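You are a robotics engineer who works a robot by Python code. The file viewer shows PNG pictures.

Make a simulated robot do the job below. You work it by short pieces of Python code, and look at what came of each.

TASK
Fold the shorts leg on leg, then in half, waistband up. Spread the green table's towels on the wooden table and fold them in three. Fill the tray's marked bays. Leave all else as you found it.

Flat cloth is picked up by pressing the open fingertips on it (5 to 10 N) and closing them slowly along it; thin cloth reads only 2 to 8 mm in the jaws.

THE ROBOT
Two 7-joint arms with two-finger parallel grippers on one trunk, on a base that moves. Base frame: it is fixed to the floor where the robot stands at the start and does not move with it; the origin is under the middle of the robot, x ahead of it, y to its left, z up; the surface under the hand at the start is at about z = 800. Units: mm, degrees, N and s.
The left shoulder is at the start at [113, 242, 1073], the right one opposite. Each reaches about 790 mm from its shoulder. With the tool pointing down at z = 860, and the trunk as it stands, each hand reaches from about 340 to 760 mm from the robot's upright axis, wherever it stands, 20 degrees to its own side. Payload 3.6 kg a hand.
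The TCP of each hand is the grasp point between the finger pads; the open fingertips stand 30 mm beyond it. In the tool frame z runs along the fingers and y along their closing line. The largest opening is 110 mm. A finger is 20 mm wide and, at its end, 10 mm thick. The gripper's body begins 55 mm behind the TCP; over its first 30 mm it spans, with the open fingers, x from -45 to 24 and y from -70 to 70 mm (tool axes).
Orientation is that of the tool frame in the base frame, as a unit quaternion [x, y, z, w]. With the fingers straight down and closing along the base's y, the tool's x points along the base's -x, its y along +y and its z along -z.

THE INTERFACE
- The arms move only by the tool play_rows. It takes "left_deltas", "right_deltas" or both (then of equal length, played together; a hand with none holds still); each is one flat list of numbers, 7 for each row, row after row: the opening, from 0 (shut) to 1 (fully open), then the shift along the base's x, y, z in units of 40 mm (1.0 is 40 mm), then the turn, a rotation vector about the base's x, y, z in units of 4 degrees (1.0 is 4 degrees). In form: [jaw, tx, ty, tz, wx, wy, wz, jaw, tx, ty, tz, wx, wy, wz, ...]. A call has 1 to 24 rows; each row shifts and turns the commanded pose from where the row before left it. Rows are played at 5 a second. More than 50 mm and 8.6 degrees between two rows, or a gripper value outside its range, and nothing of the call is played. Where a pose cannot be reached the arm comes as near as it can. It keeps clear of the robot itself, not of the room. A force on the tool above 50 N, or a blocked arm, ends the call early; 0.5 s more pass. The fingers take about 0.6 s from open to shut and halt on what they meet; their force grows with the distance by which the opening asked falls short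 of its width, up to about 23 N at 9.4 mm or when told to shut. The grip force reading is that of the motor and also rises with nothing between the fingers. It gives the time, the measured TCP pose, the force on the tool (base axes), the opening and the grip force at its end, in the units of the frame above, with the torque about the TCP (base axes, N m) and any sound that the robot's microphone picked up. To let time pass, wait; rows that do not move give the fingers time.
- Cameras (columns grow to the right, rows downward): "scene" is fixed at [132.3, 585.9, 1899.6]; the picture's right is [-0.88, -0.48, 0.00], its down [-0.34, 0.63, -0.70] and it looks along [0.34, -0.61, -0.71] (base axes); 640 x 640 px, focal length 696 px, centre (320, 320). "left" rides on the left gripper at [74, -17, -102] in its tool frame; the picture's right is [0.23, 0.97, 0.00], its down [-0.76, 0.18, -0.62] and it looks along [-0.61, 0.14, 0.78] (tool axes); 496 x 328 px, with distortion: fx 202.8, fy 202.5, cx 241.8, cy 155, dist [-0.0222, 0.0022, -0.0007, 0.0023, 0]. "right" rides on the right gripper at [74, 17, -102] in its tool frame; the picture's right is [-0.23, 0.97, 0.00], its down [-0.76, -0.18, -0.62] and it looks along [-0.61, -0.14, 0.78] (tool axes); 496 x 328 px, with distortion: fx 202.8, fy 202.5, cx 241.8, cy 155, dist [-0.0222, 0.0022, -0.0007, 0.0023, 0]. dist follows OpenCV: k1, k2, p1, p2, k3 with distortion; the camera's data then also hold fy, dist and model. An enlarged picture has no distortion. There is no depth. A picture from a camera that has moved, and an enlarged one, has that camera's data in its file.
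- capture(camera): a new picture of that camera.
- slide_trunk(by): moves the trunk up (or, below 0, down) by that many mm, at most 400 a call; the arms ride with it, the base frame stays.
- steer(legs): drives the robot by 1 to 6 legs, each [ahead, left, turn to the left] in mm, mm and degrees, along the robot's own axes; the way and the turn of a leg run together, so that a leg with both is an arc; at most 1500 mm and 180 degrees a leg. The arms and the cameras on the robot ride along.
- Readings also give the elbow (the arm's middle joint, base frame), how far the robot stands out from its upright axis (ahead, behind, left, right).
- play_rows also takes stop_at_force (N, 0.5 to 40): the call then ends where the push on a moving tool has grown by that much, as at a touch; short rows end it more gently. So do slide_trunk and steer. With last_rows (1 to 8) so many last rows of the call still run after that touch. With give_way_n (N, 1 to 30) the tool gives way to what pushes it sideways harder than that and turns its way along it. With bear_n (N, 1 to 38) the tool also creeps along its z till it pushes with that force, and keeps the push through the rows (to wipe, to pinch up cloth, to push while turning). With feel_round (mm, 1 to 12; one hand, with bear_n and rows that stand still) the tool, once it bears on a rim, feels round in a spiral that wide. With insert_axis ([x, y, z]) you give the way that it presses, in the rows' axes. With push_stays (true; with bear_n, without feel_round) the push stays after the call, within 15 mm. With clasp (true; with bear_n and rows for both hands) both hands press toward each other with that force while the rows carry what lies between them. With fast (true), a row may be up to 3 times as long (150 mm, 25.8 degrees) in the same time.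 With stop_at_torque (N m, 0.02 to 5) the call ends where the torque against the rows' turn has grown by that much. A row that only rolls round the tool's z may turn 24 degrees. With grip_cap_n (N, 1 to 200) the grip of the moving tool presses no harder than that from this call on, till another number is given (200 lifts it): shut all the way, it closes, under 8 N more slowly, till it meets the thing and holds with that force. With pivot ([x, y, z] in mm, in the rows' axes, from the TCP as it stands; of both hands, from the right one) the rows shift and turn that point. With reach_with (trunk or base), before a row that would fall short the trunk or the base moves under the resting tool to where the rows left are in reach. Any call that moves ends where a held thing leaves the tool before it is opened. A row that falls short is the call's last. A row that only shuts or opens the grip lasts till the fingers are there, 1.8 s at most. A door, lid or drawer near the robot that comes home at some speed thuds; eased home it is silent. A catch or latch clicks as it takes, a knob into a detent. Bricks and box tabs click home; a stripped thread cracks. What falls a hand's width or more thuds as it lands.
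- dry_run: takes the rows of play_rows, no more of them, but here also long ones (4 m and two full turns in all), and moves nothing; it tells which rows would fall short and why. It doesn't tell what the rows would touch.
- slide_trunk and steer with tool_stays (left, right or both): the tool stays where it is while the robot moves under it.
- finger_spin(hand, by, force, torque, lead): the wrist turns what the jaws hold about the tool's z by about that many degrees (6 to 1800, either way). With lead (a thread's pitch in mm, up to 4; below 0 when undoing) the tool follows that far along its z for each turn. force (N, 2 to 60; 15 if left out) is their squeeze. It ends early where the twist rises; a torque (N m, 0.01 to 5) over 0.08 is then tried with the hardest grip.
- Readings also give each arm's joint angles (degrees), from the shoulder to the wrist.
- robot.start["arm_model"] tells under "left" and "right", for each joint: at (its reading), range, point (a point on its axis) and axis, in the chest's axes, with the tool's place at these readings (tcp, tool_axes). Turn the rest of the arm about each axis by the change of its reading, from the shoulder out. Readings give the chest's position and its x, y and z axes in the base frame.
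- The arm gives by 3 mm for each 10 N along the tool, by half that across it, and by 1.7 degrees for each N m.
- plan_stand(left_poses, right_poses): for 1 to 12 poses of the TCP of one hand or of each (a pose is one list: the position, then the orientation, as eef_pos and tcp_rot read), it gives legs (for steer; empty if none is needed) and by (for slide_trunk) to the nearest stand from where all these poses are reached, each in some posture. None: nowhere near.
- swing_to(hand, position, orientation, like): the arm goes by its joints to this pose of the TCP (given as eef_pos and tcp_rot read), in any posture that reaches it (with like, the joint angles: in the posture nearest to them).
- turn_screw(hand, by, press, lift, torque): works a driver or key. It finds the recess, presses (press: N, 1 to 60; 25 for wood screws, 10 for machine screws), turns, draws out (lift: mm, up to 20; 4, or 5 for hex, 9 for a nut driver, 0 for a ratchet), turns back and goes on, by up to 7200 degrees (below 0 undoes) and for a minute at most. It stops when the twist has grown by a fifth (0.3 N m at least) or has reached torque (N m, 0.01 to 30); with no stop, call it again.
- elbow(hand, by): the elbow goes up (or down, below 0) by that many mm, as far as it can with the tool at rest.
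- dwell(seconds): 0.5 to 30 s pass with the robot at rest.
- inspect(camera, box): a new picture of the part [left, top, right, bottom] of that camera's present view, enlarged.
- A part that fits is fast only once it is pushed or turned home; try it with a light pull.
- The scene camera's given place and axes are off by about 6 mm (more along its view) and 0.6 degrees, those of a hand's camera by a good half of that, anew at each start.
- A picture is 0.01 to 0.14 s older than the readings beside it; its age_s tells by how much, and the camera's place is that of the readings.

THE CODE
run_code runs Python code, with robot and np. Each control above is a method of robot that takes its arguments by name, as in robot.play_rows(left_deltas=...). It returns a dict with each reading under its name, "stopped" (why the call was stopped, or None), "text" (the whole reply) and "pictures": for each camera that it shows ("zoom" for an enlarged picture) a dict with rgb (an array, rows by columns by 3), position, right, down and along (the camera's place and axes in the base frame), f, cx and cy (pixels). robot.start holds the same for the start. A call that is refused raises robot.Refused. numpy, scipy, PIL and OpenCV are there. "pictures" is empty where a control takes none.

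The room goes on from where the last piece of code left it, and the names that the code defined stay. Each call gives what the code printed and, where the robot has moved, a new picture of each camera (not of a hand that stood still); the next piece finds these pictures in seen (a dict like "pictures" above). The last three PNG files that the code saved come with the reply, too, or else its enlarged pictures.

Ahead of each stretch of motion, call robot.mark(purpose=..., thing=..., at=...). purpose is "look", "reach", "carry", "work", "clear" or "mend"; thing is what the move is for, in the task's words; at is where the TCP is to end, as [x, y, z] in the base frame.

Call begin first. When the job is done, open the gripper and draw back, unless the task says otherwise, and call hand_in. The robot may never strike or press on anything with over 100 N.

Request:
begin()

```text
The code runs in /workdir/runs/start0.
time: 0.0
left_eef_pos: [438.9, 84.7, 1049.1]
left_tcp_rot: [-0.001, 1.0, -0.002, -0.001]
left_ft_force: [0.0, 0.0, 0.0]
left_wrist_torque: [0.0, 0.0, 0.0]
left_width: 110.1
left_grip_force: 0.1
left_joint angles: [139.8, 27.9, -98.8, 108.8, 155.3, -106.7, 112.0]
left_elbow: [354.0, 362.1, 1234.2]
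right_eef_pos: [374.1, -174.5, 1000.6]
right_tcp_rot: [0.0, 1.0, 0.003, 0.001]
right_ft_force: [0.0, 0.0, 0.0]
right_wrist_torque: [0.0, 0.0, 0.0]
right_width: 110.1
right_grip_force: 0.0
right_joint angles: [115.5, 47.9, -74.5, 133.2, -113.6, 126.5, -136.4]
right_elbow: [337.9, -454.8, 1121.8]
trunk travel left (down, up): [-191.0, 572.0]
robot x, y, heading: [1.1, 1.2, 0.2]
stands out: [500.0, 270.0, 420.0, 520.0]
chest position: [95.1, -0.2, 1078.1]
chest axes: [[0.965, 0.0, -0.2621], [0.0, 1.0, 0.0001], [0.2621, -0.0001, 0.965]]
at 0 s; pictures: scene, right, left
```

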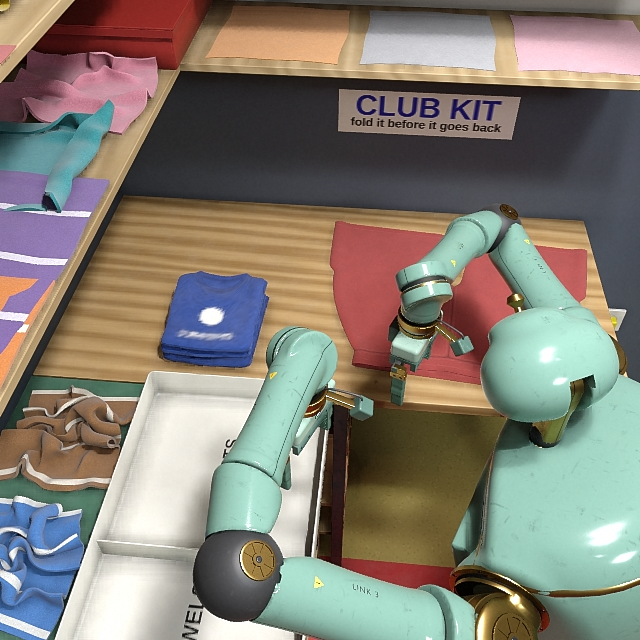

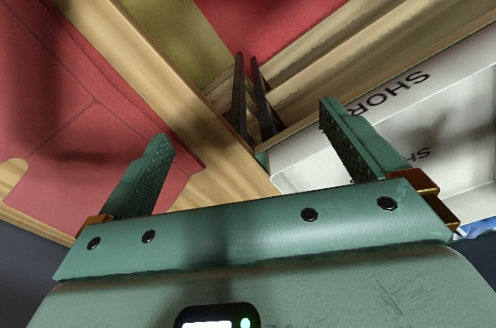

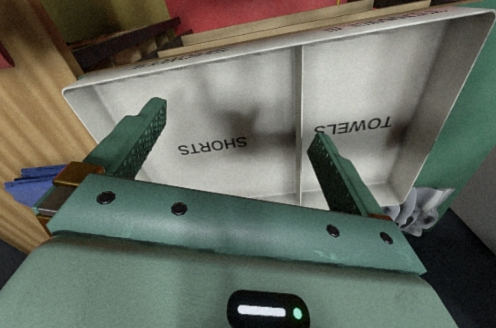

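```python
import numpy as np, cv2
from PIL import Image
s=robot.start
for k,v in s.items():
    if k not in('pictures','text'): print(k,v)
for c,p in s['pictures'].items():
    print(c,{k:v for k,v in p.items() if k!='rgb'})
def save(rgb,name,scale=1):
    im=Image.fromarray(rgb)
    if scale!=1: im=im.resize((int(im.width*scale),int(im.height*scale)),Image.LANCZOS)
    im.save(name)
z=robot.inspect(camera='scene',box=[0,320,320,640]); save(z['pictures']['zoom']['rgb'],'a.png')
print({k:v for k,v in z['pictures']['zoom'].items() if k!='rgb'}, z['pictures']['zoom']['rgb'].shape)
z=robot.inspect(camera='scene',box=[310,160,640,490]); save(z['pictures']['zoom']['rgb'],'b.png')
save(s['pictures']['scene']['rgb'],'c.png',2)
```

```text
stopped None
time 0.0
left_eef_pos [438.9, 84.7, 1049.1]
left_tcp_rot [-0.001, 1.0, -0.002, -0.001]
left_ft_force [0.0, 0.0, 0.0]
left_wrist_torque [0.0, 0.0, 0.0]
left_width 110.1
left_grip_force 0.1
left_joint angles [139.8, 27.9, -98.8, 108.8, 155.3, -106.7, 112.0]
left_elbow [354.0, 362.1, 1234.2]
right_eef_pos [374.1, -174.5, 1000.6]
right_tcp_rot [0.0, 1.0, 0.003, 0.001]
right_ft_force [0.0, 0.0, 0.0]
right_wrist_torque [0.0, 0.0, 0.0]
right_width 110.1
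right_grip_force 0.0
right_joint angles [115.5, 47.9, -74.5, 133.2, -113.6, 126.5, -136.4]
right_elbow [337.9, -454.8, 1121.8]
trunk travel left (down, up) [-191.0, 572.0]
robot x, y, heading [1.1, 1.2, 0.2]
stands out [500.0, 270.0, 420.0, 520.0]
chest position [95.1, -0.2, 1078.1]
chest axes [[0.965, 0.0, -0.2621], [0.0, 1.0, 0.0001], [0.2621, -0.0001, 0.965]]
arm_model {'left': {'at': [139.76, 27.9, -98.8, 108.76, 155.35, -106.7, 112.0], 'range': [[-66.0, 170.0], [-23.0, 147.0], [-147.0, 147.0], [2.0, 144.0], [-164.0, 164.0], [-164.0, 164.0], [-172.0, 172.0]], 'point': [[19.3, 173.7, 0.1], [19.3, 241.8, 0.1], [72.7, 285.6, 63.3], [209.4, 362.3, 218.1], [248.3, 276.9, 241.4], [289.4, 85.5, 246.0], [303.7, 85.3, 192.9]], 'axis': [[0.0, -1.0, 0.0001], [-0.7638, 0.0, 0.6455], [-0.5705, -0.4679, -0.675], [0.7086, 0.1352, -0.6925], [-0.2098, 0.9775, -0.0239], [-0.9059, 0.3239, 0.2727], [-0.2603, 0.0032, 0.9655]], 'slides': [False, False, False, False, False, False, False], 'tcp': [338.9, 84.9, 62.6], 'tool_axes': [[-0.9655, -0.0025, -0.2603], [-0.0016, 1.0, -0.0038], [0.2603, -0.0032, -0.9655]]}, 'right': {'at': [115.52, 47.94, -74.48, 133.17, -113.64, 126.55, -136.4], 'range': [[-66.0, 170.0], [-23.0, 147.0], [-147.0, 147.0], [2.0, 144.0], [-164.0, 164.0], [-164.0, 164.0], [-172.0, 172.0]], 'point': [[19.3, -173.6, 0.1], [19.3, -241.7, 0.1], [75.8, -311.1, 27.2], [223.3, -454.5, 106.4], [244.2, -367.2, 142.2], [238.9, -175.5, 182.0], [253.5, -175.1, 129.0]], 'axis': [[0.0, -1.0, 0.0001], [0.4315, -0.0001, -0.9021], [0.6043, -0.7425, 0.2891], [-0.5949, -0.1791, 0.7836], [-0.027, 0.9787, 0.2033], [-0.4442, 0.6309, -0.6361], [0.2647, 0.007, -0.9643]], 'slides': [False, False, False, False, False, False, False], 'tcp': [289.2, -174.2, -1.2], 'tool_axes': [[-0.9643, 0.0006, -0.2647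], [-0.0013, 1.0, 0.0068], [0.2647, 0.007, -0.9643]]}}
scene {'position': array([ 132.3,  585.9, 1899.6]), 'right': array([-0.8758, -0.4826,  0.    ]), 'down': array([-0.3448,  0.6257, -0.6997]), 'along': array([ 0.3377, -0.6129, -0.7144]), 'f': 696.4, 'cx': 320.0, 'cy': 320.0, 'age_s': 0.09}
right {'position': array([ 299.9, -158.2, 1102.9]), 'right': array([0.2274, 0.9738, 0.0071]), 'down': array([ 0.7597, -0.1819,  0.6243]), 'along': array([ 0.6093, -0.1366, -0.7811]), 'f': 202.8, 'cx': 241.8, 'cy': 155.0, 'fy': 202.5, 'dist': array([-0.0222,  0.0022, -0.0007,  0.0023,  0.    ]), 'model': 'radial', 'age_s': 0.017}
left {'position': array([ 365. ,   67.4, 1151.7]), 'right': array([-0.2301,  0.9732, -0.0033]), 'down': array([0.7622, 0.1822, 0.6212]), 'along': array([ 0.6051,  0.1404, -0.7837]), 'f': 202.8, 'cx': 241.8, 'cy': 155.0, 'fy': 202.5, 'dist': array([-0.0222,  0.0022, -0.0007,  0.0023,  0.    ]), 'model': 'radial', 'age_s': 0.042}
{'position': array([ 132.3,  585.9, 1899.6]), 'right': array([-0.8758, -0.4826,  0.    ]), 'down': array([-0.3448,  0.6257, -0.6997]), 'along': array([ 0.3377, -0.6129, -0.7144]), 'f': 1392.7, 'cx': 640.0, 'cy': 0.0, 'age_s': 0.09} (640, 640, 3)
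at 0 s; pictures: a.png, b.png, c.png
```

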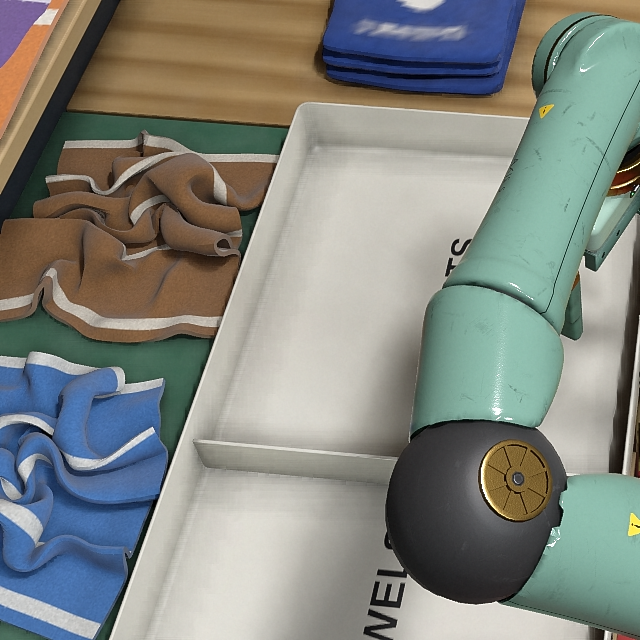

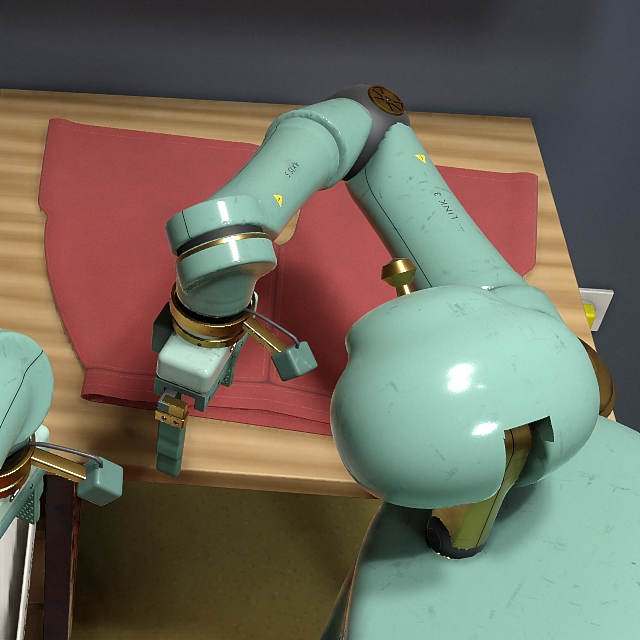

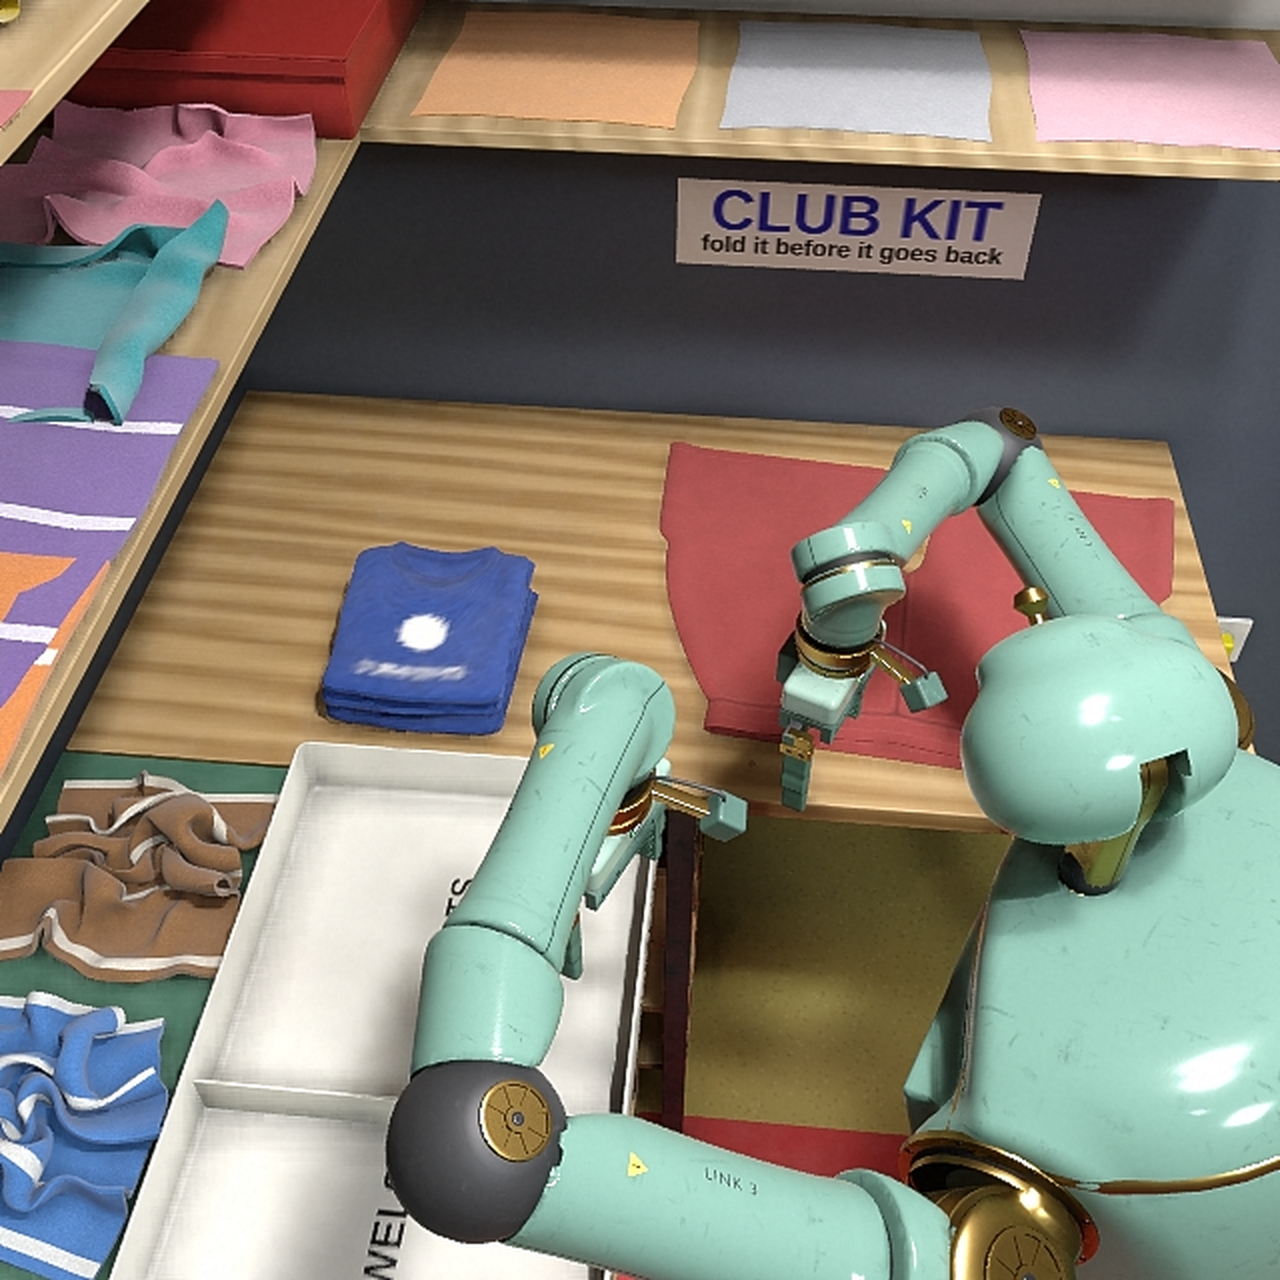

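```python
from scipy.spatial.transform import Rotation as R
def proj(p,P):
    P=np.asarray(P,float); d=P-p['position']
    x=d@p['right']; y=d@p['down']; z=d@p['along']
    z=np.where(z<1e-3,1e-3,z)
    x=x/z;y=y/z
    if 'dist' in p and p['dist'] is not None:
        k1,k2,p1,p2,k3=p['dist']; r2=np.minimum(x*x+y*y,9)
        f=1+k1*r2+k2*r2*r2
        x,y=x*f+2*p1*x*y+p2*(r2+2*x*x), y*f+p1*(r2+2*y*y)+2*p2*x*y
    return np.stack([p['f']*x+p['cx'],p.get('fy',p['f'])*y+p['cy']],-1)
def ray(p,u,v):
    if 'dist' in p and p['dist'] is not None:
        K=np.array([[p['f'],0,p['cx']],[0,p.get('fy',p['f']),p['cy']],[0,0,1]])
        x,y=cv2.undistortPoints(np.array([[[u,v]]],float),K,np.array(p['dist']))[0,0]
    else: x=(u-p['cx'])/p['f'];y=(v-p['cy'])/p['f']
    d=x*p['right']+y*p['down']+p['along']; return d/np.linalg.norm(d)
def hit(p,u,v,z=800):
    d=ray(p,u,v); t=(z-p['position'][2])/d[2]; return p['position']+t*d
def tri(obs):
    A=np.zeros((3,3));b=np.zeros(3)
    for p,u,v in obs:
        d=ray(p,u,v);M=np.eye(3)-np.outer(d,d);A+=M;b+=M@p['position']
    X=np.linalg.solve(A,b)
    return X,[np.round(proj(p,X)-[u,v],1) for p,u,v in obs]
def topdown(p,xr,yr,z=800,res=1.5,grid=100):
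    # up = +x, left = +y
    xs=np.arange(xr[1],xr[0],-res); ys=np.arange(yr[1],yr[0],-res)
    X,Y=np.meshgrid(xs,ys,indexing='ij')
    uv=proj(p,np.stack([X,Y,np.full_like(X,z)],-1)).astype(np.float32)
    im=cv2.remap(p['rgb'],uv[...,0],uv[...,1],cv2.INTER_CUBIC)
    im=np.ascontiguousarray(im)
    if grid:
        ov=im.copy()
        for x in range(int(np.ceil(xr[0]/grid)*grid),int(xr[1]),grid):
            r=int((xr[1]-x)/res); cv2.line(ov,(0,r),(im.shape[1],r),(255,255,0),1); cv2.putText(im,str(x),(2,r-2),0,0.4,(0,255,255),1);cv2.putText(ov,str(x),(2,r-2),0,0.4,(0,255,255),1)
        for y in range(int(np.ceil(yr[0]/grid)*grid),int(yr[1]),grid):
            c=int((yr[1]-y)/res); cv2.line(ov,(c,0),(c,im.shape[0]),(255,255,0),1); cv2.putText(im,str(y),(c+2,12),0,0.4,(0,255,255),1);cv2.putText(ov,str(y),(c+2,12),0,0.4,(0,255,255),1)
        im=cv2.addWeighted(im,0.65,ov,0.35,0)
    return im
P0=s['pictures']
save(topdown(P0['scene'],(-300,1400),(-1100,900),res=1.7),'a.png')
save(P0['left']['rgb'],'b.png',2.5)
save(P0['right']['rgb'],'c.png',2.5)
```

```text
at 0 s; pictures: a.png, b.png, c.png
```

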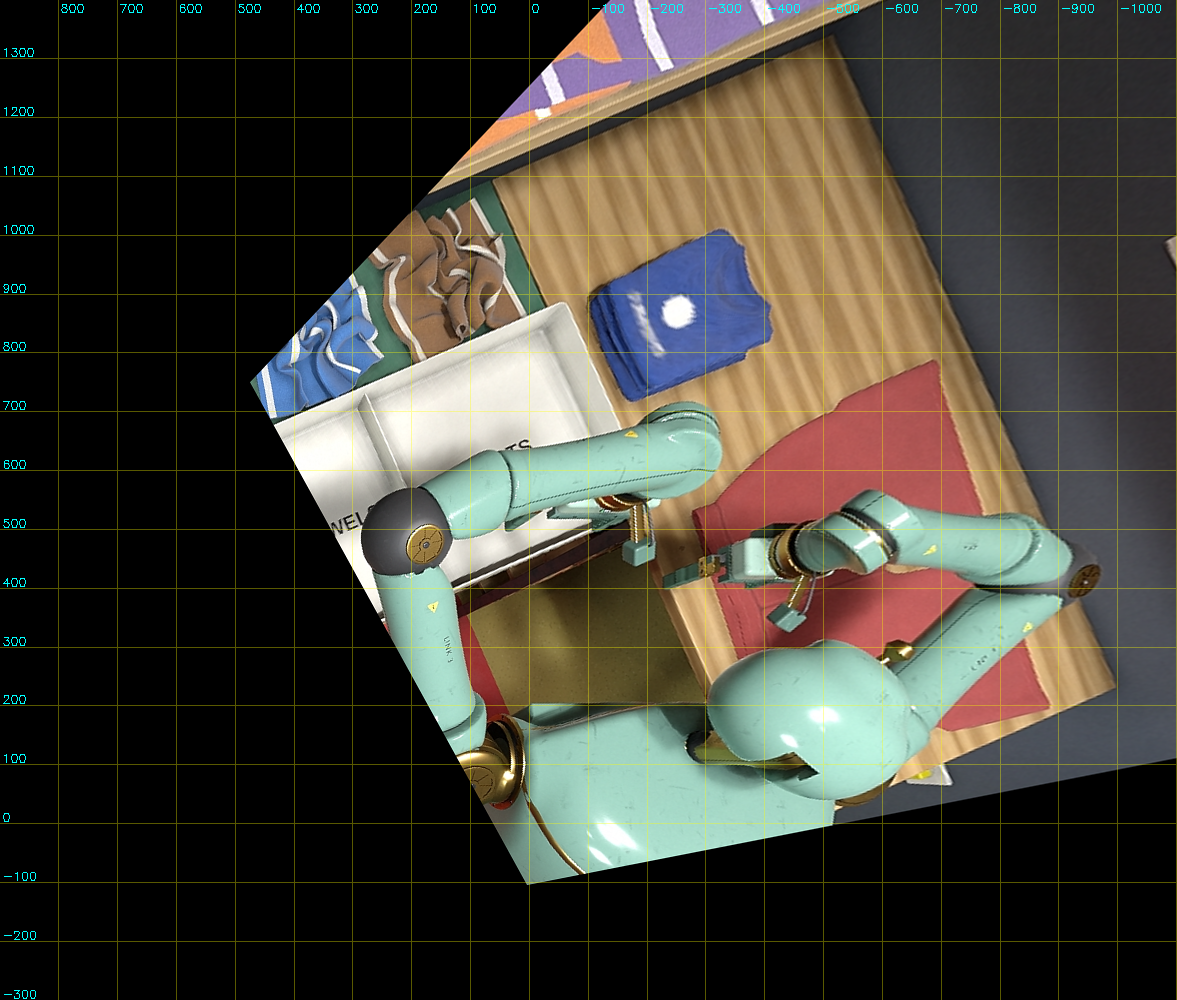

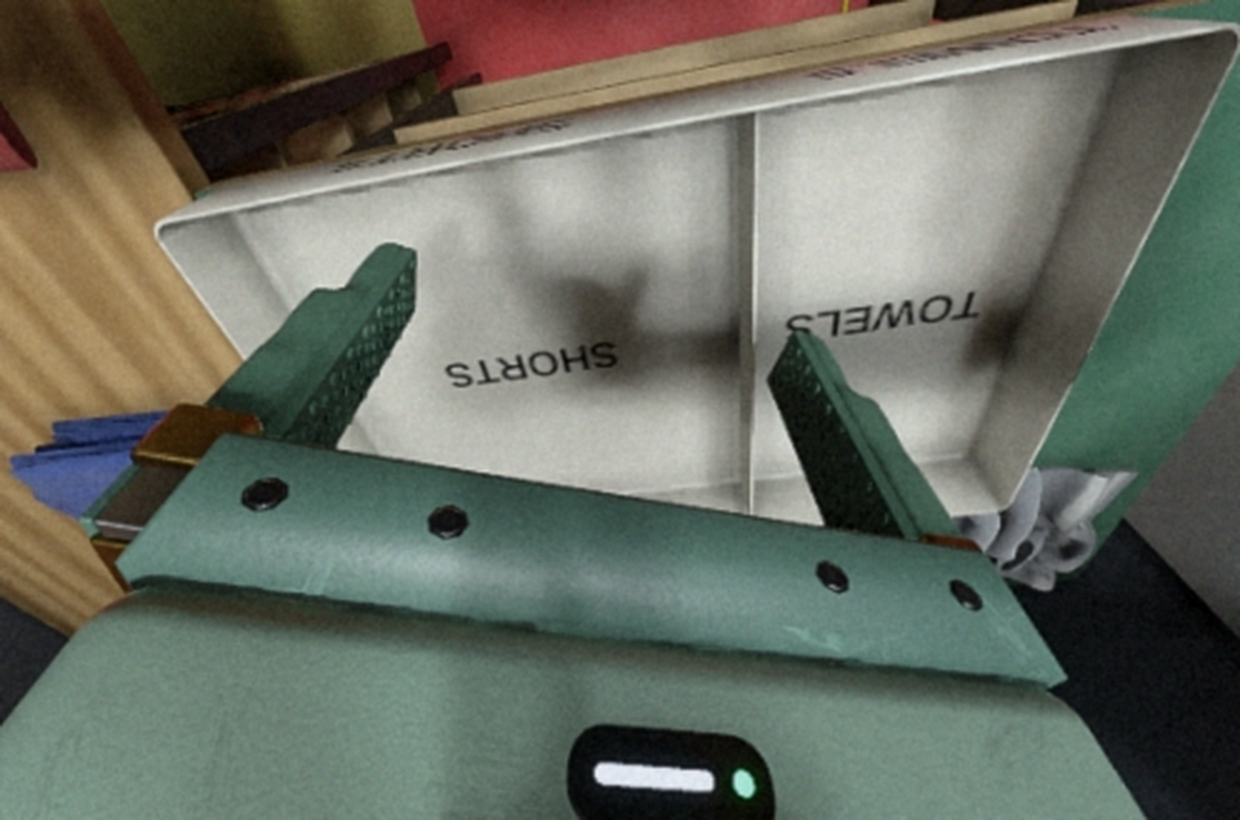

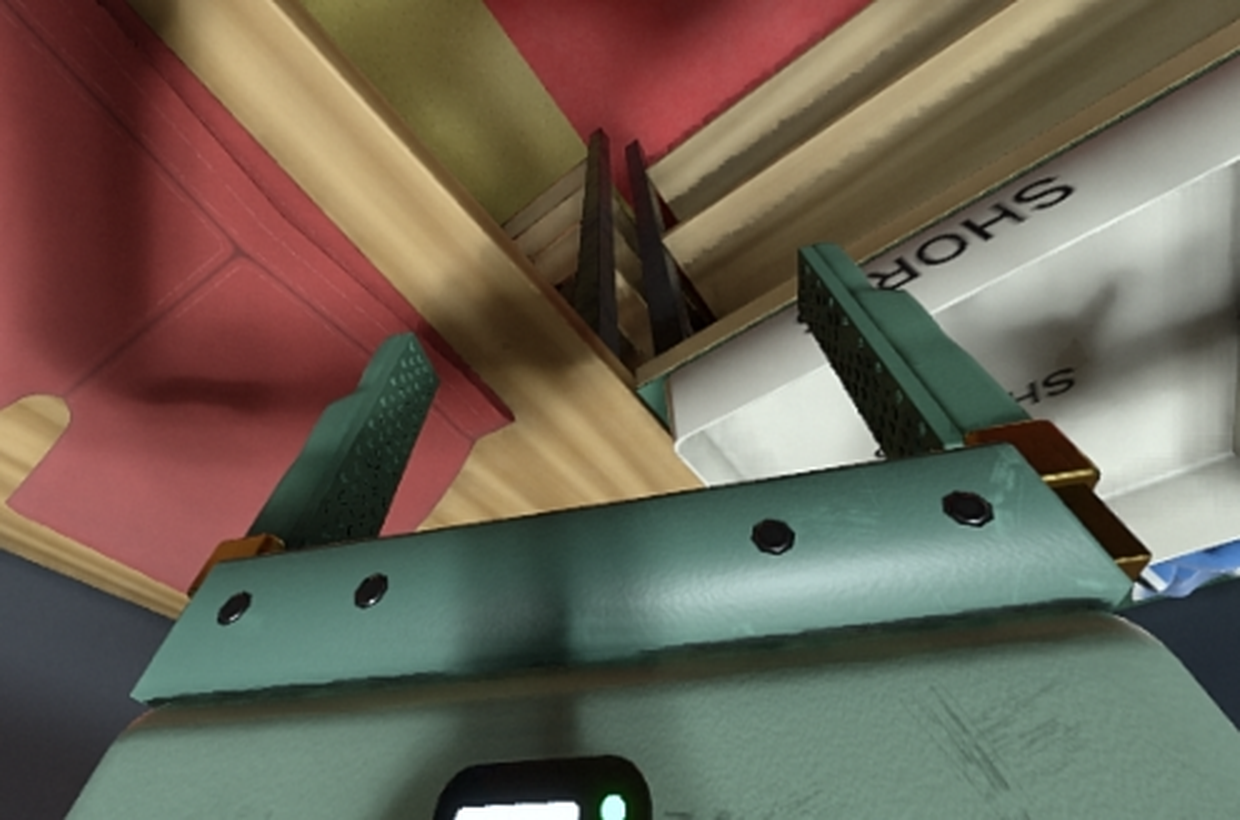

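```python
z=robot.inspect(camera='left',box=[300,0,496,60]); save(z['pictures']['zoom']['rgb'],'a.png',1.5); print(z['pictures']['zoom']['rgb'].shape)
z=robot.inspect(camera='left',box=[370,150,496,260]); save(z['pictures']['zoom']['rgb'],'b.png'); zg=z['pictures']['zoom']
save(np.hstack([topdown(P0['left'],(100,1200),(-400,900),res=2),topdown(P0['right'],(100,1200),(-1000,300),res=2)]),'c.png')
```

```text
(324, 496, 3)
at 0 s; pictures: a.png, b.png, c.png
```

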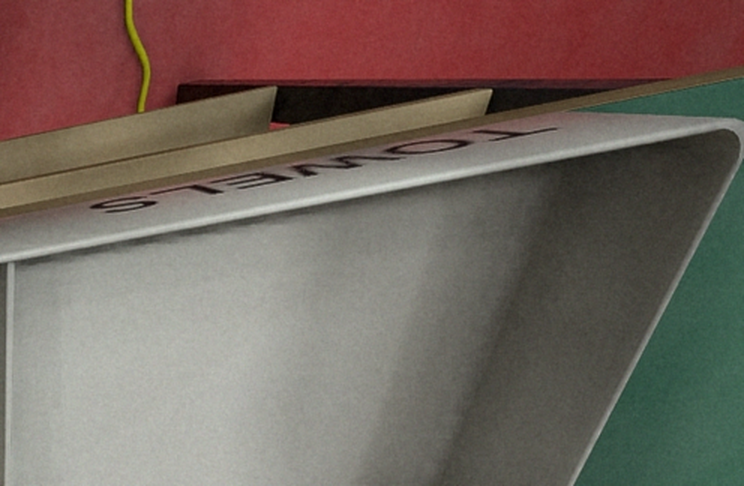

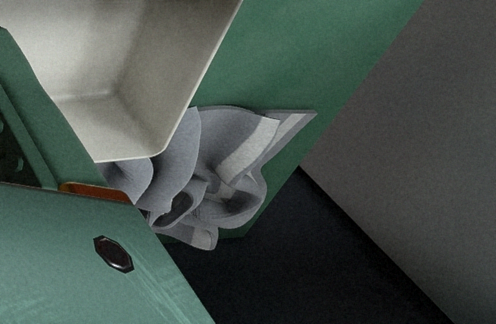

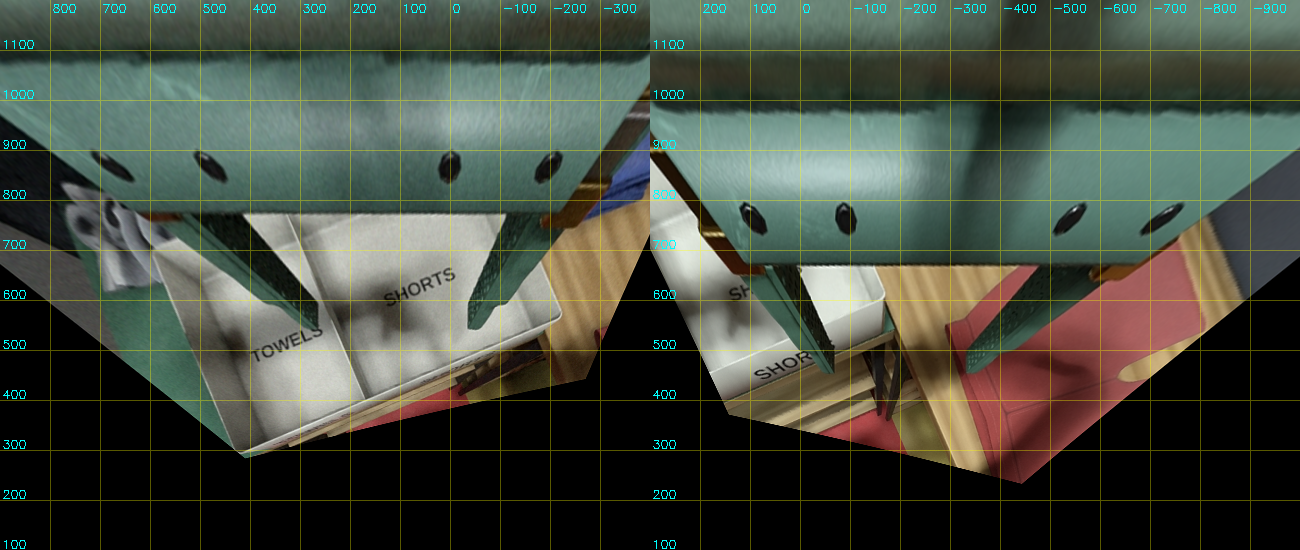

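```python
S=P0['scene']
pts={'wood far-left':(247/2,391/2),'wood far-right':(1167/2,442/2),'wood near-left':(66/2,750/2),'wood near mid':(1005/2,828/2),'wood near2':(700/2,808/2)}
for k,(u,v) in pts.items(): print(k,hit(S,u,v).round())
a=hit(S,*pts['wood far-left']);b=hit(S,*pts['wood far-right']);print(np.degrees(np.arctan2(*(a-b)[1::-1])))
a=hit(S,*pts['wood near-left']);b=hit(S,*pts['wood near2']);print(np.degrees(np.arctan2(*(a-b)[1::-1])))
# waistband corner
print(tri([(S,706/2,727/2),(P0['right'],514/2.5,417/2.5)]))
print(tri([(S,706/2,727/2),(P0['right'],514/2.5,417/2.5),(P0['left'],36/2.5,166/2.5)]))
# tray near corner rim
print(tri([(P0['right'],676/2.5,447/2.5),(P0['left'],158/2.5,231/2.5)]))
print(tri([(S,196/2,1082/2),(P0['left'],751/2.5,513/2.5)]))
```

```text
wood far-left [1339. -512.  800.]
wood far-right [ 231. -996.  800.]
wood near-left [1092.   65.  800.]
wood near mid [ 216. -304.  800.]
wood near2 [ 488. -183.  800.]
23.579808442953833
22.30037553465321
(array([ 530.70190405, -276.70824814,  813.53169323]), [array([-0.4, -3.4]), array([ 1.8, -3.2])])
(array([ 532.80908834, -277.72844048,  811.5299648 ]), [array([-1.1, -3.5]), array([ 1.8, -3. ]), array([-0.6, -1.1])])
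(array([ 532.52907651, -163.41715587,  872.80279669]), [array([ 0.5, -2.4]), array([-1.8,  2.1])])
(array([706.10847649, 291.02046274, 850.41562155]), [array([-1.2, -3.1]), array([ 1.3, -1.8])])
at 0 s; pictures: none, as the robot has not moved
```

```python
TH=np.radians(22.8)
RM=np.array([[np.cos(TH),-np.sin(TH),0],[np.sin(TH),np.cos(TH),0],[0,0,1]])  # room->base
def B(p): return np.asarray(p,float)@RM.T
def Rm(p): return np.asarray(p,float)@RM
def toroom(p):
    q=dict(p)
    for k in('position','right','down','along'): q[k]=Rm(p[k])
    return q
Sr=toroom(S)
def hitax(p,u,v,ax,val):
    d=ray(p,u,v); t=(val-p['position'][ax])/d[ax]; return p['position']+t*d
print('cam',Sr['position'])
for uv in[(215,2),(640,14),(340,90),(519,97),(339,131),(512,139)]: print(uv,hitax(Sr,*uv,1,-1010).round())
for z in(1100,1150,1200,1250,1300,1350): print(z,hit(Sr,180,71,z).round(),hit(Sr,0,412,z).round(),hit(Sr,640,80,z).round())
for z in(1400,1450,1500,1550,1600): print(z,hit(Sr,70,0,z).round(),hit(Sr,0,76,z).round())
save(topdown(Sr,(-300,1200),(-1100,400),res=1.3),'a.png')
Lr=toroom(P0['left']);Rr=toroom(P0['right'])
save(topdown(Lr,(200,1200),(-600,700),res=1.3,z=868),'b.png')
```

```text
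cam [ 349.00787706  488.85130843 1899.6       ]
(215, 2) [  734. -1010.  1310.]
(640, 14) [ -148. -1010.  1322.]
(340, 90) [  462. -1010.  1124.]
(519, 97) [   56. -1010.  1129.]
(339, 131) [  462. -1010.  1018.]
(512, 139) [   51. -1010.  1022.]
1100 [  867. -1111.  1100.] [ 865.  -60. 1100.] [ -254. -1182.  1100.]
1150 [  835. -1011.  1150.] [ 833.  -25. 1150.] [ -217. -1078.  1150.]
1200 [ 802. -911. 1200.] [ 801.    9. 1200.] [-179. -973. 1200.]
1250 [ 770. -811. 1250.] [ 768.   43. 1250.] [-141. -869. 1250.]
1300 [ 737. -711. 1300.] [ 736.   77. 1300.] [-103. -764. 1300.]
1350 [ 705. -611. 1350.] [ 704.  112. 1350.] [ -66. -660. 1350.]
1400 [ 941. -763. 1400.] [ 942. -465. 1400.]
1450 [ 882. -638. 1450.] [ 883. -370. 1450.]
1500 [ 822. -512. 1500.] [ 823. -274. 1500.]
1550 [ 763. -387. 1550.] [ 764. -179. 1550.]
1600 [ 704. -262. 1600.] [ 705.  -83. 1600.]
at 0 s; pictures: a.png, b.png
```

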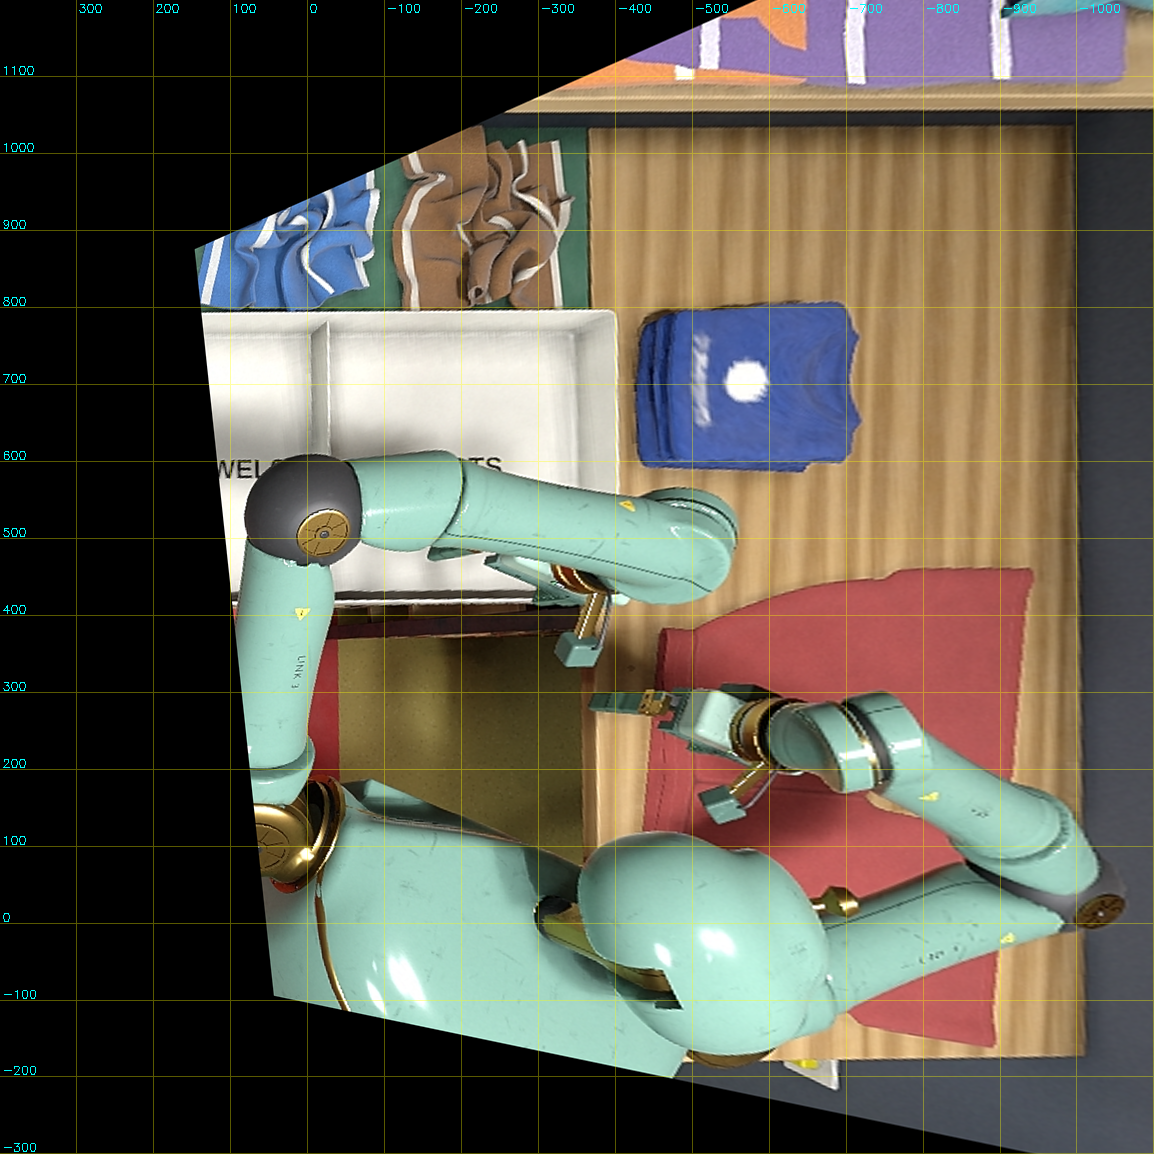

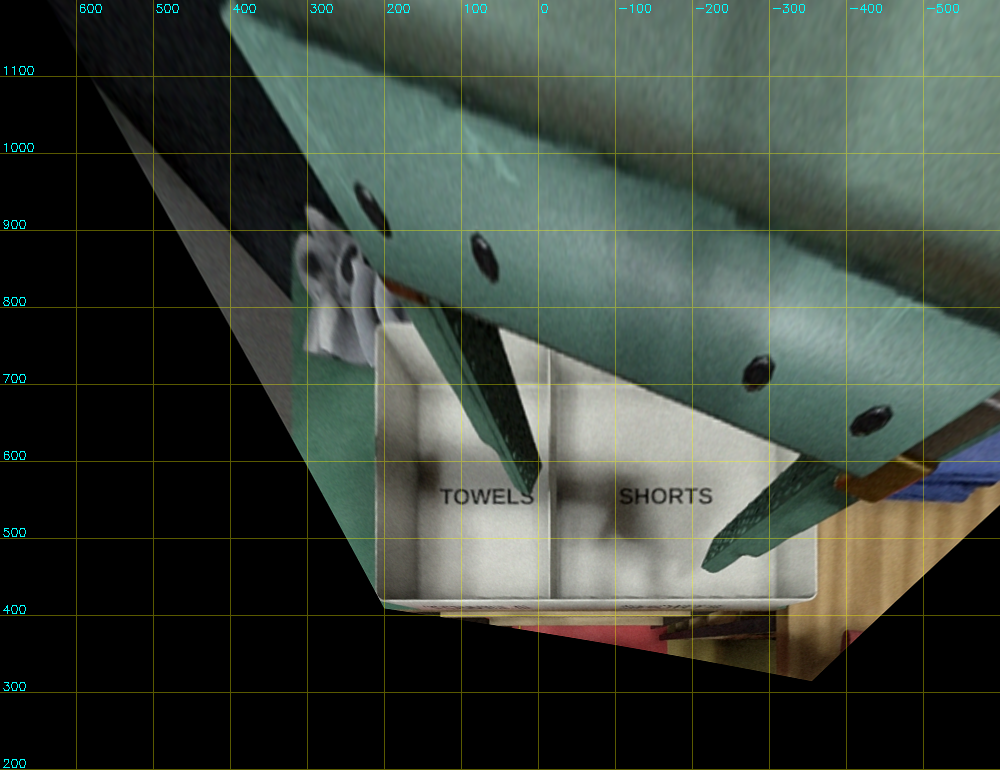

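```python
sh={'waistL':(706/2,727/2),'hemL':(672/2,442/2),'hemR':(1173/2,499/2)}
for k,uv in sh.items(): print(k,hit(Sr,*uv,805).round())
print('base bit',[hit(Sr,453,548,z).round() for z in(200,300,400,500)])
def Rtool(yaw,tilt=0,roll=0):
    # room frame. yaw: heading that the camera side is opposite to (0 = as at start in base frame); tilt>0: fingers lean towards heading
    return R.from_euler('z',yaw,degrees=True)*R.from_euler('y',-tilt,degrees=True)*R.from_euler('x',roll,degrees=True)*R.from_quat([0,1,0,0])
RMr=R.from_matrix(RM)
def pose(p,r): return list(B(p))+list((RMr*r).as_quat())
for Lp,Rp in [([pose([360,-480,830],Rtool(-90)),pose([-10,-450,830],Rtool(-90))],[pose([430,-900,830],Rtool(-90)),pose([-120,-860,830],Rtool(-90))]),
 ([pose([430,-900,830],Rtool(-90)),pose([-120,-860,830],Rtool(-90))],[pose([360,-480,830],Rtool(-90)),pose([-10,-450,830],Rtool(-90))]),
 ([pose([820,-130,830],Rtool(0))],[pose([820,-320,830],Rtool(0))]),
 ([pose([1000,-130,830],Rtool(0))],[pose([1000,-320,830],Rtool(0))])]:
    r=robot.plan_stand(left_poses=Lp,right_poses=Rp); print({k:v for k,v in r.items() if k!='pictures'})
```

```text
waistL [ 381. -459.  805.]
hemL [ 459. -934.  805.]
hemR [-160. -886.  805.]
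base bit [array([  95., -382.,  200.]), array([ 110., -331.,  300.]), array([ 125., -280.,  400.]), array([ 140., -228.,  500.])]
{'stopped': None, 'text': 'legs: None\nby: None', 'legs': None, 'by': None}
{'stopped': None, 'text': 'legs: None\nby: None', 'legs': None, 'by': None}
{'stopped': None, 'text': 'legs: None\nby: None', 'legs': None, 'by': None}
{'stopped': None, 'text': 'legs: None\nby: None', 'legs': None, 'by': None}
at 0 s; pictures: scene
```

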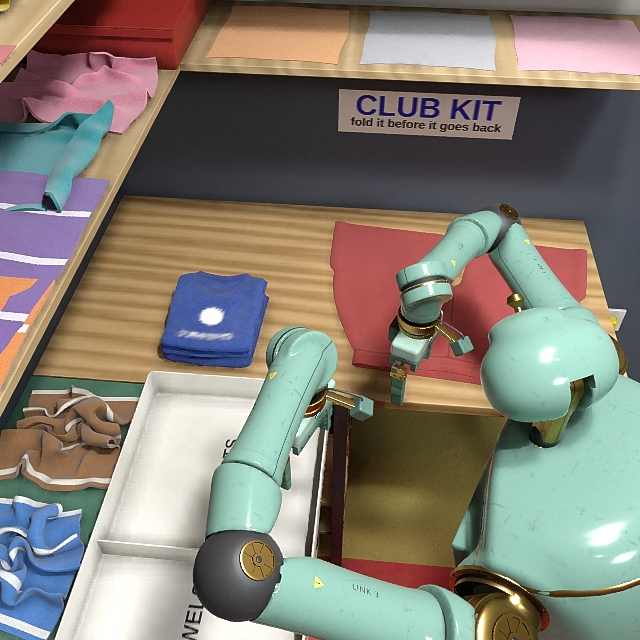

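```python
def ps(Lp=None,Rp=None):
    kw={}
    if Lp: kw['left_poses']=Lp
    if Rp: kw['right_poses']=Rp
    r=robot.plan_stand(**kw); return r['legs'],r['by']
for nm,p,yaw in[('waistL',[360,-480,830],-90),('hemL',[430,-900,830],-90),('hemR',[-120,-860,830],-90),('brown',[820,-130,830],0),('brownfar',[1000,-130,830],0),('grey',[900,300,830],0)]:
    for tilt in(0,20,40):
        print(nm,tilt,'L',ps(Lp=[pose(p,Rtool(yaw,tilt))]),'R',ps(Rp=[pose(p,Rtool(yaw,tilt))]))
```

```text
waistL 0 L ([[75.0, -75.0, 0.0], [0.0, 0.0, -15.0]], -100.0) R ([], 0.0)
waistL 20 L ([[0.0, -150.0, 0.0]], -100.0) R ([], 0.0)
waistL 40 L ([[0.0, -150.0, 0.0]], 0.0) R ([], 0.0)
hemL 0 L ([[225.0, -225.0, 0.0], [0.0, 0.0, -90.0]], 100.0) R ([[225.0, -150.0, 0.0]], 0.0)
hemL 20 L ([[150.0, -150.0, 0.0], [0.0, 0.0, -90.0]], 0.0) R ([[225.0, -150.0, 0.0]], 0.0)
hemL 40 L ([[150.0, -75.0, 0.0], [0.0, 0.0, -90.0]], 0.0) R ([[150.0, -150.0, 0.0]], 0.0)
hemR 0 L ([[-225.0, -750.0, 0.0]], 0.0) R ([[0.0, -150.0, 0.0]], 0.0)
hemR 20 L ([[-225.0, -600.0, 0.0], [0.0, 0.0, -15.0]], 0.0) R ([[0.0, -75.0, 0.0]], 0.0)
hemR 40 L ([[-225.0, -525.0, 0.0], [0.0, 0.0, -15.0]], 0.0) R ([[0.0, -75.0, 0.0]], 0.0)
brown 0 L ([[225.0, -150.0, 0.0]], 0.0) R ([[75.0, 0.0, 0.0], [0.0, 0.0, 60.0]], -100.0)
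brown 20 L ([[150.0, 0.0, 0.0]], -100.0) R ([[75.0, 75.0, 0.0], [0.0, 0.0, 30.0]], -100.0)
brown 40 L ([[75.0, 0.0, 0.0]], -100.0) R ([[150.0, 75.0, 0.0], [0.0, 0.0, 15.0]], 0.0)
brownfar 0 L (None, None) R ([[225.0, -150.0, 0.0], [0.0, 0.0, 90.0]], -100.0)
brownfar 20 L ([[150.0, 0.0, 0.0], [0.0, 0.0, -30.0]], -100.0) R ([[150.0, 0.0, 0.0], [0.0, 0.0, 60.0]], -100.0)
brownfar 40 L ([[150.0, 0.0, 0.0], [0.0, 0.0, -30.0]], -100.0) R ([[150.0, 75.0, 0.0], [0.0, 0.0, 60.0]], 0.0)
grey 0 L ([[75.0, 225.0, 0.0], [0.0, 0.0, -30.0]], -100.0) R ([[0.0, 375.0, 0.0], [0.0, 0.0, 60.0]], -100.0)
grey 20 L ([[150.0, 75.0, 0.0]], 0.0) R ([[0.0, 300.0, 0.0], [0.0, 0.0, 60.0]], -100.0)
grey 40 L ([[75.0, 75.0, 0.0]], -100.0) R ([[0.0, 375.0, 0.0], [0.0, 0.0, 30.0]], -100.0)
at 0 s; pictures: scene
```

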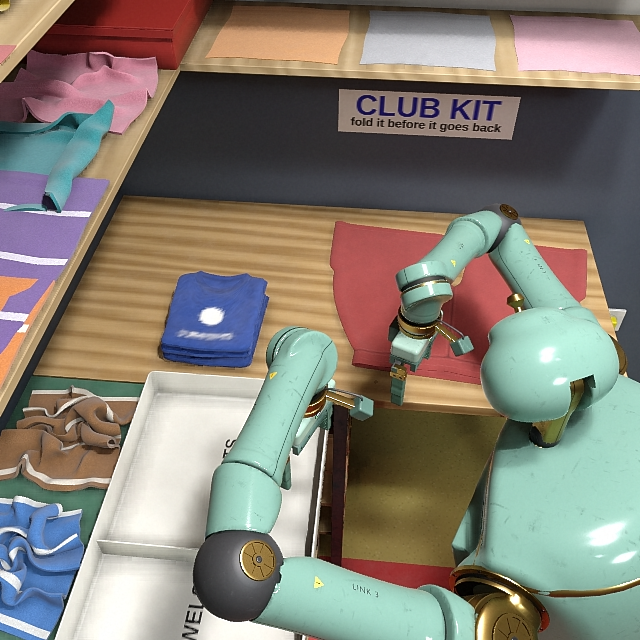

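```python
for z in(0,100,200,300):
    print(z,'scene',hit(Sr,350,560,z).round(),hit(Sr,450,567,z).round(),'right',hit(Rr,487/2.5,2/2.5,z).round(),hit(Rr,583/2.5,140/2.5,z).round(),'left',hit(Lr,415/2.5,2/2.5,z).round())
print('legs foot',hit(Rr,598/2.5,130/2.5,0).round(),hit(Rr,632/2.5,142/2.5,0).round(),hit(Lr,448/2.5,45/2.5,0).round(),hit(Lr,480/2.5,78/2.5,0).round())
z=robot.inspect(camera='scene',box=[300,380,560,640]); save(z['pictures']['zoom']['rgb'],'a.png')
z=robot.inspect(camera='right',box=[130,0,400,170]); save(z['pictures']['zoom']['rgb'],'b.png',2)
z=robot.inspect(camera='left',box=[0,0,250,120]); save(z['pictures']['zoom']['rgb'],'c.png',2)
```

```text
0 scene [ 359. -417.   -0.] [  76. -426.    0.] right [ 114. -434.    0.] [ 392. -434.    0.] left [ 318. -429.    0.]
100 scene [ 358. -369.  100.] [  90. -378.  100.] right [ 123. -418.  100.] [ 376. -419.  100.] left [ 322. -398.  100.]
200 scene [ 358. -321.  200.] [ 104. -330.  200.] right [ 132. -403.  200.] [ 360. -403.  200.] left [ 326. -368.  200.]
300 scene [ 357. -274.  300.] [ 119. -282.  300.] right [ 142. -387.  300.] [ 344. -388.  300.] left [ 330. -338.  300.]
legs foot [ 395. -399.    0.] [ 453. -357.    0.] [ 392. -391.    0.] [ 455. -348.    0.]
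at 0 s; pictures: a.png, b.png, c.png
```

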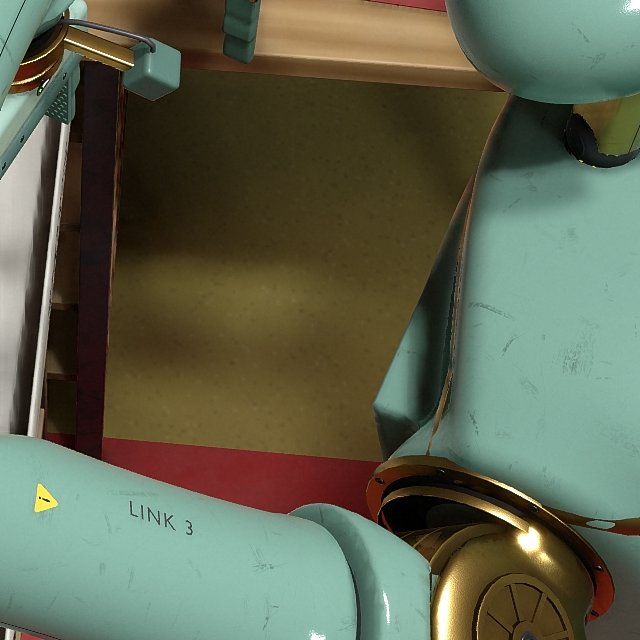

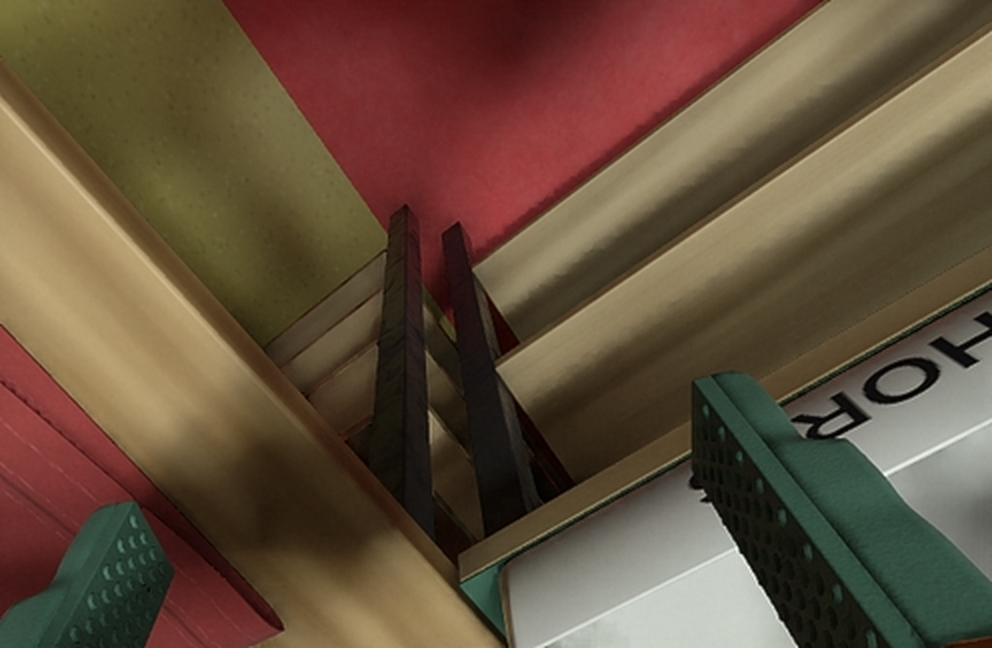

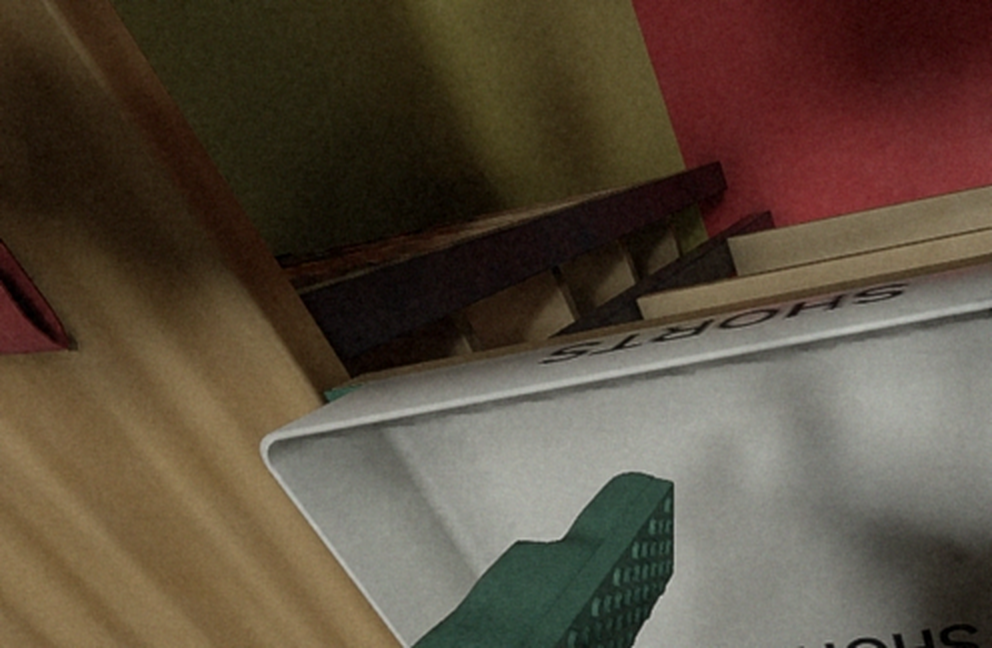

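```python
st=s
def dr(hand,target,rv=(0,0,0)):
    d=np.array(target)-np.array(st[hand+'_eef_pos'])
    r=robot.dry_run(**{hand+'_deltas':[1]+list(d/40)+list(np.array(rv)/4)})
    return r
for x in(680,700,720,760,800,840,880,920):
    r=dr('left',[x,242,830]); print(x,r['text'])
print(r.keys())
```

```text
680 every row is in reach
700 every row is in reach
720 left hand would fall short: row 1 (row 1: the arm is stretched; short by 7.0 mm and 0.0 degrees; the last pose is in reach with the trunk moved by -150.0 mm; with reach_with the robot looks for a place from which the rows are in reach)
760 left hand would fall short: row 1 (row 1: the arm is stretched; short by 57.0 mm and 0.0 degrees; the last pose is in reach with the trunk moved by -100.0 mm; with reach_with the robot looks for a place from which the rows are in reach)
800 left hand would fall short: row 1 (row 1: the arm is stretched; short by 105.0 mm and 0.0 degrees; no clear posture reaches the last pose from here; it does with the base 100.0 mm ahead and 0.0 to the left and the trunk moved by -150.0; with reach_with the robot looks for a place from which the rows are in reach)
840 left hand would fall short: row 1 (row 1: the arm is stretched; short by 151.0 mm and 0.0 degrees; no clear posture reaches the last pose from here; it does with the base 200.0 mm ahead and 0.0 to the left; with reach_with the robot looks for a place from which the rows are in reach)
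880 left hand would fall short: row 1 (row 1: the arm is stretched; short by 196.0 mm and 0.0 degrees; no clear posture reaches the last pose from here; it does with the base 200.0 mm ahead and 0.0 to the left and the trunk moved by -150.0; with reach_with the robot looks for a place from which the rows are in reach)
920 left hand would fall short: row 1 (row 1: the arm is stretched; short by 239.0 mm and 0.0 degrees; no clear posture reaches the last pose from here; it does with the base 200.0 mm ahead and 0.0 to the left and the trunk moved by -150.0; with reach_with the robot looks for a place from which the rows are in reach)
dict_keys(['stopped', 'text', 'left hand would fall short', 'pictures'])
at 0 s; pictures: scene
```

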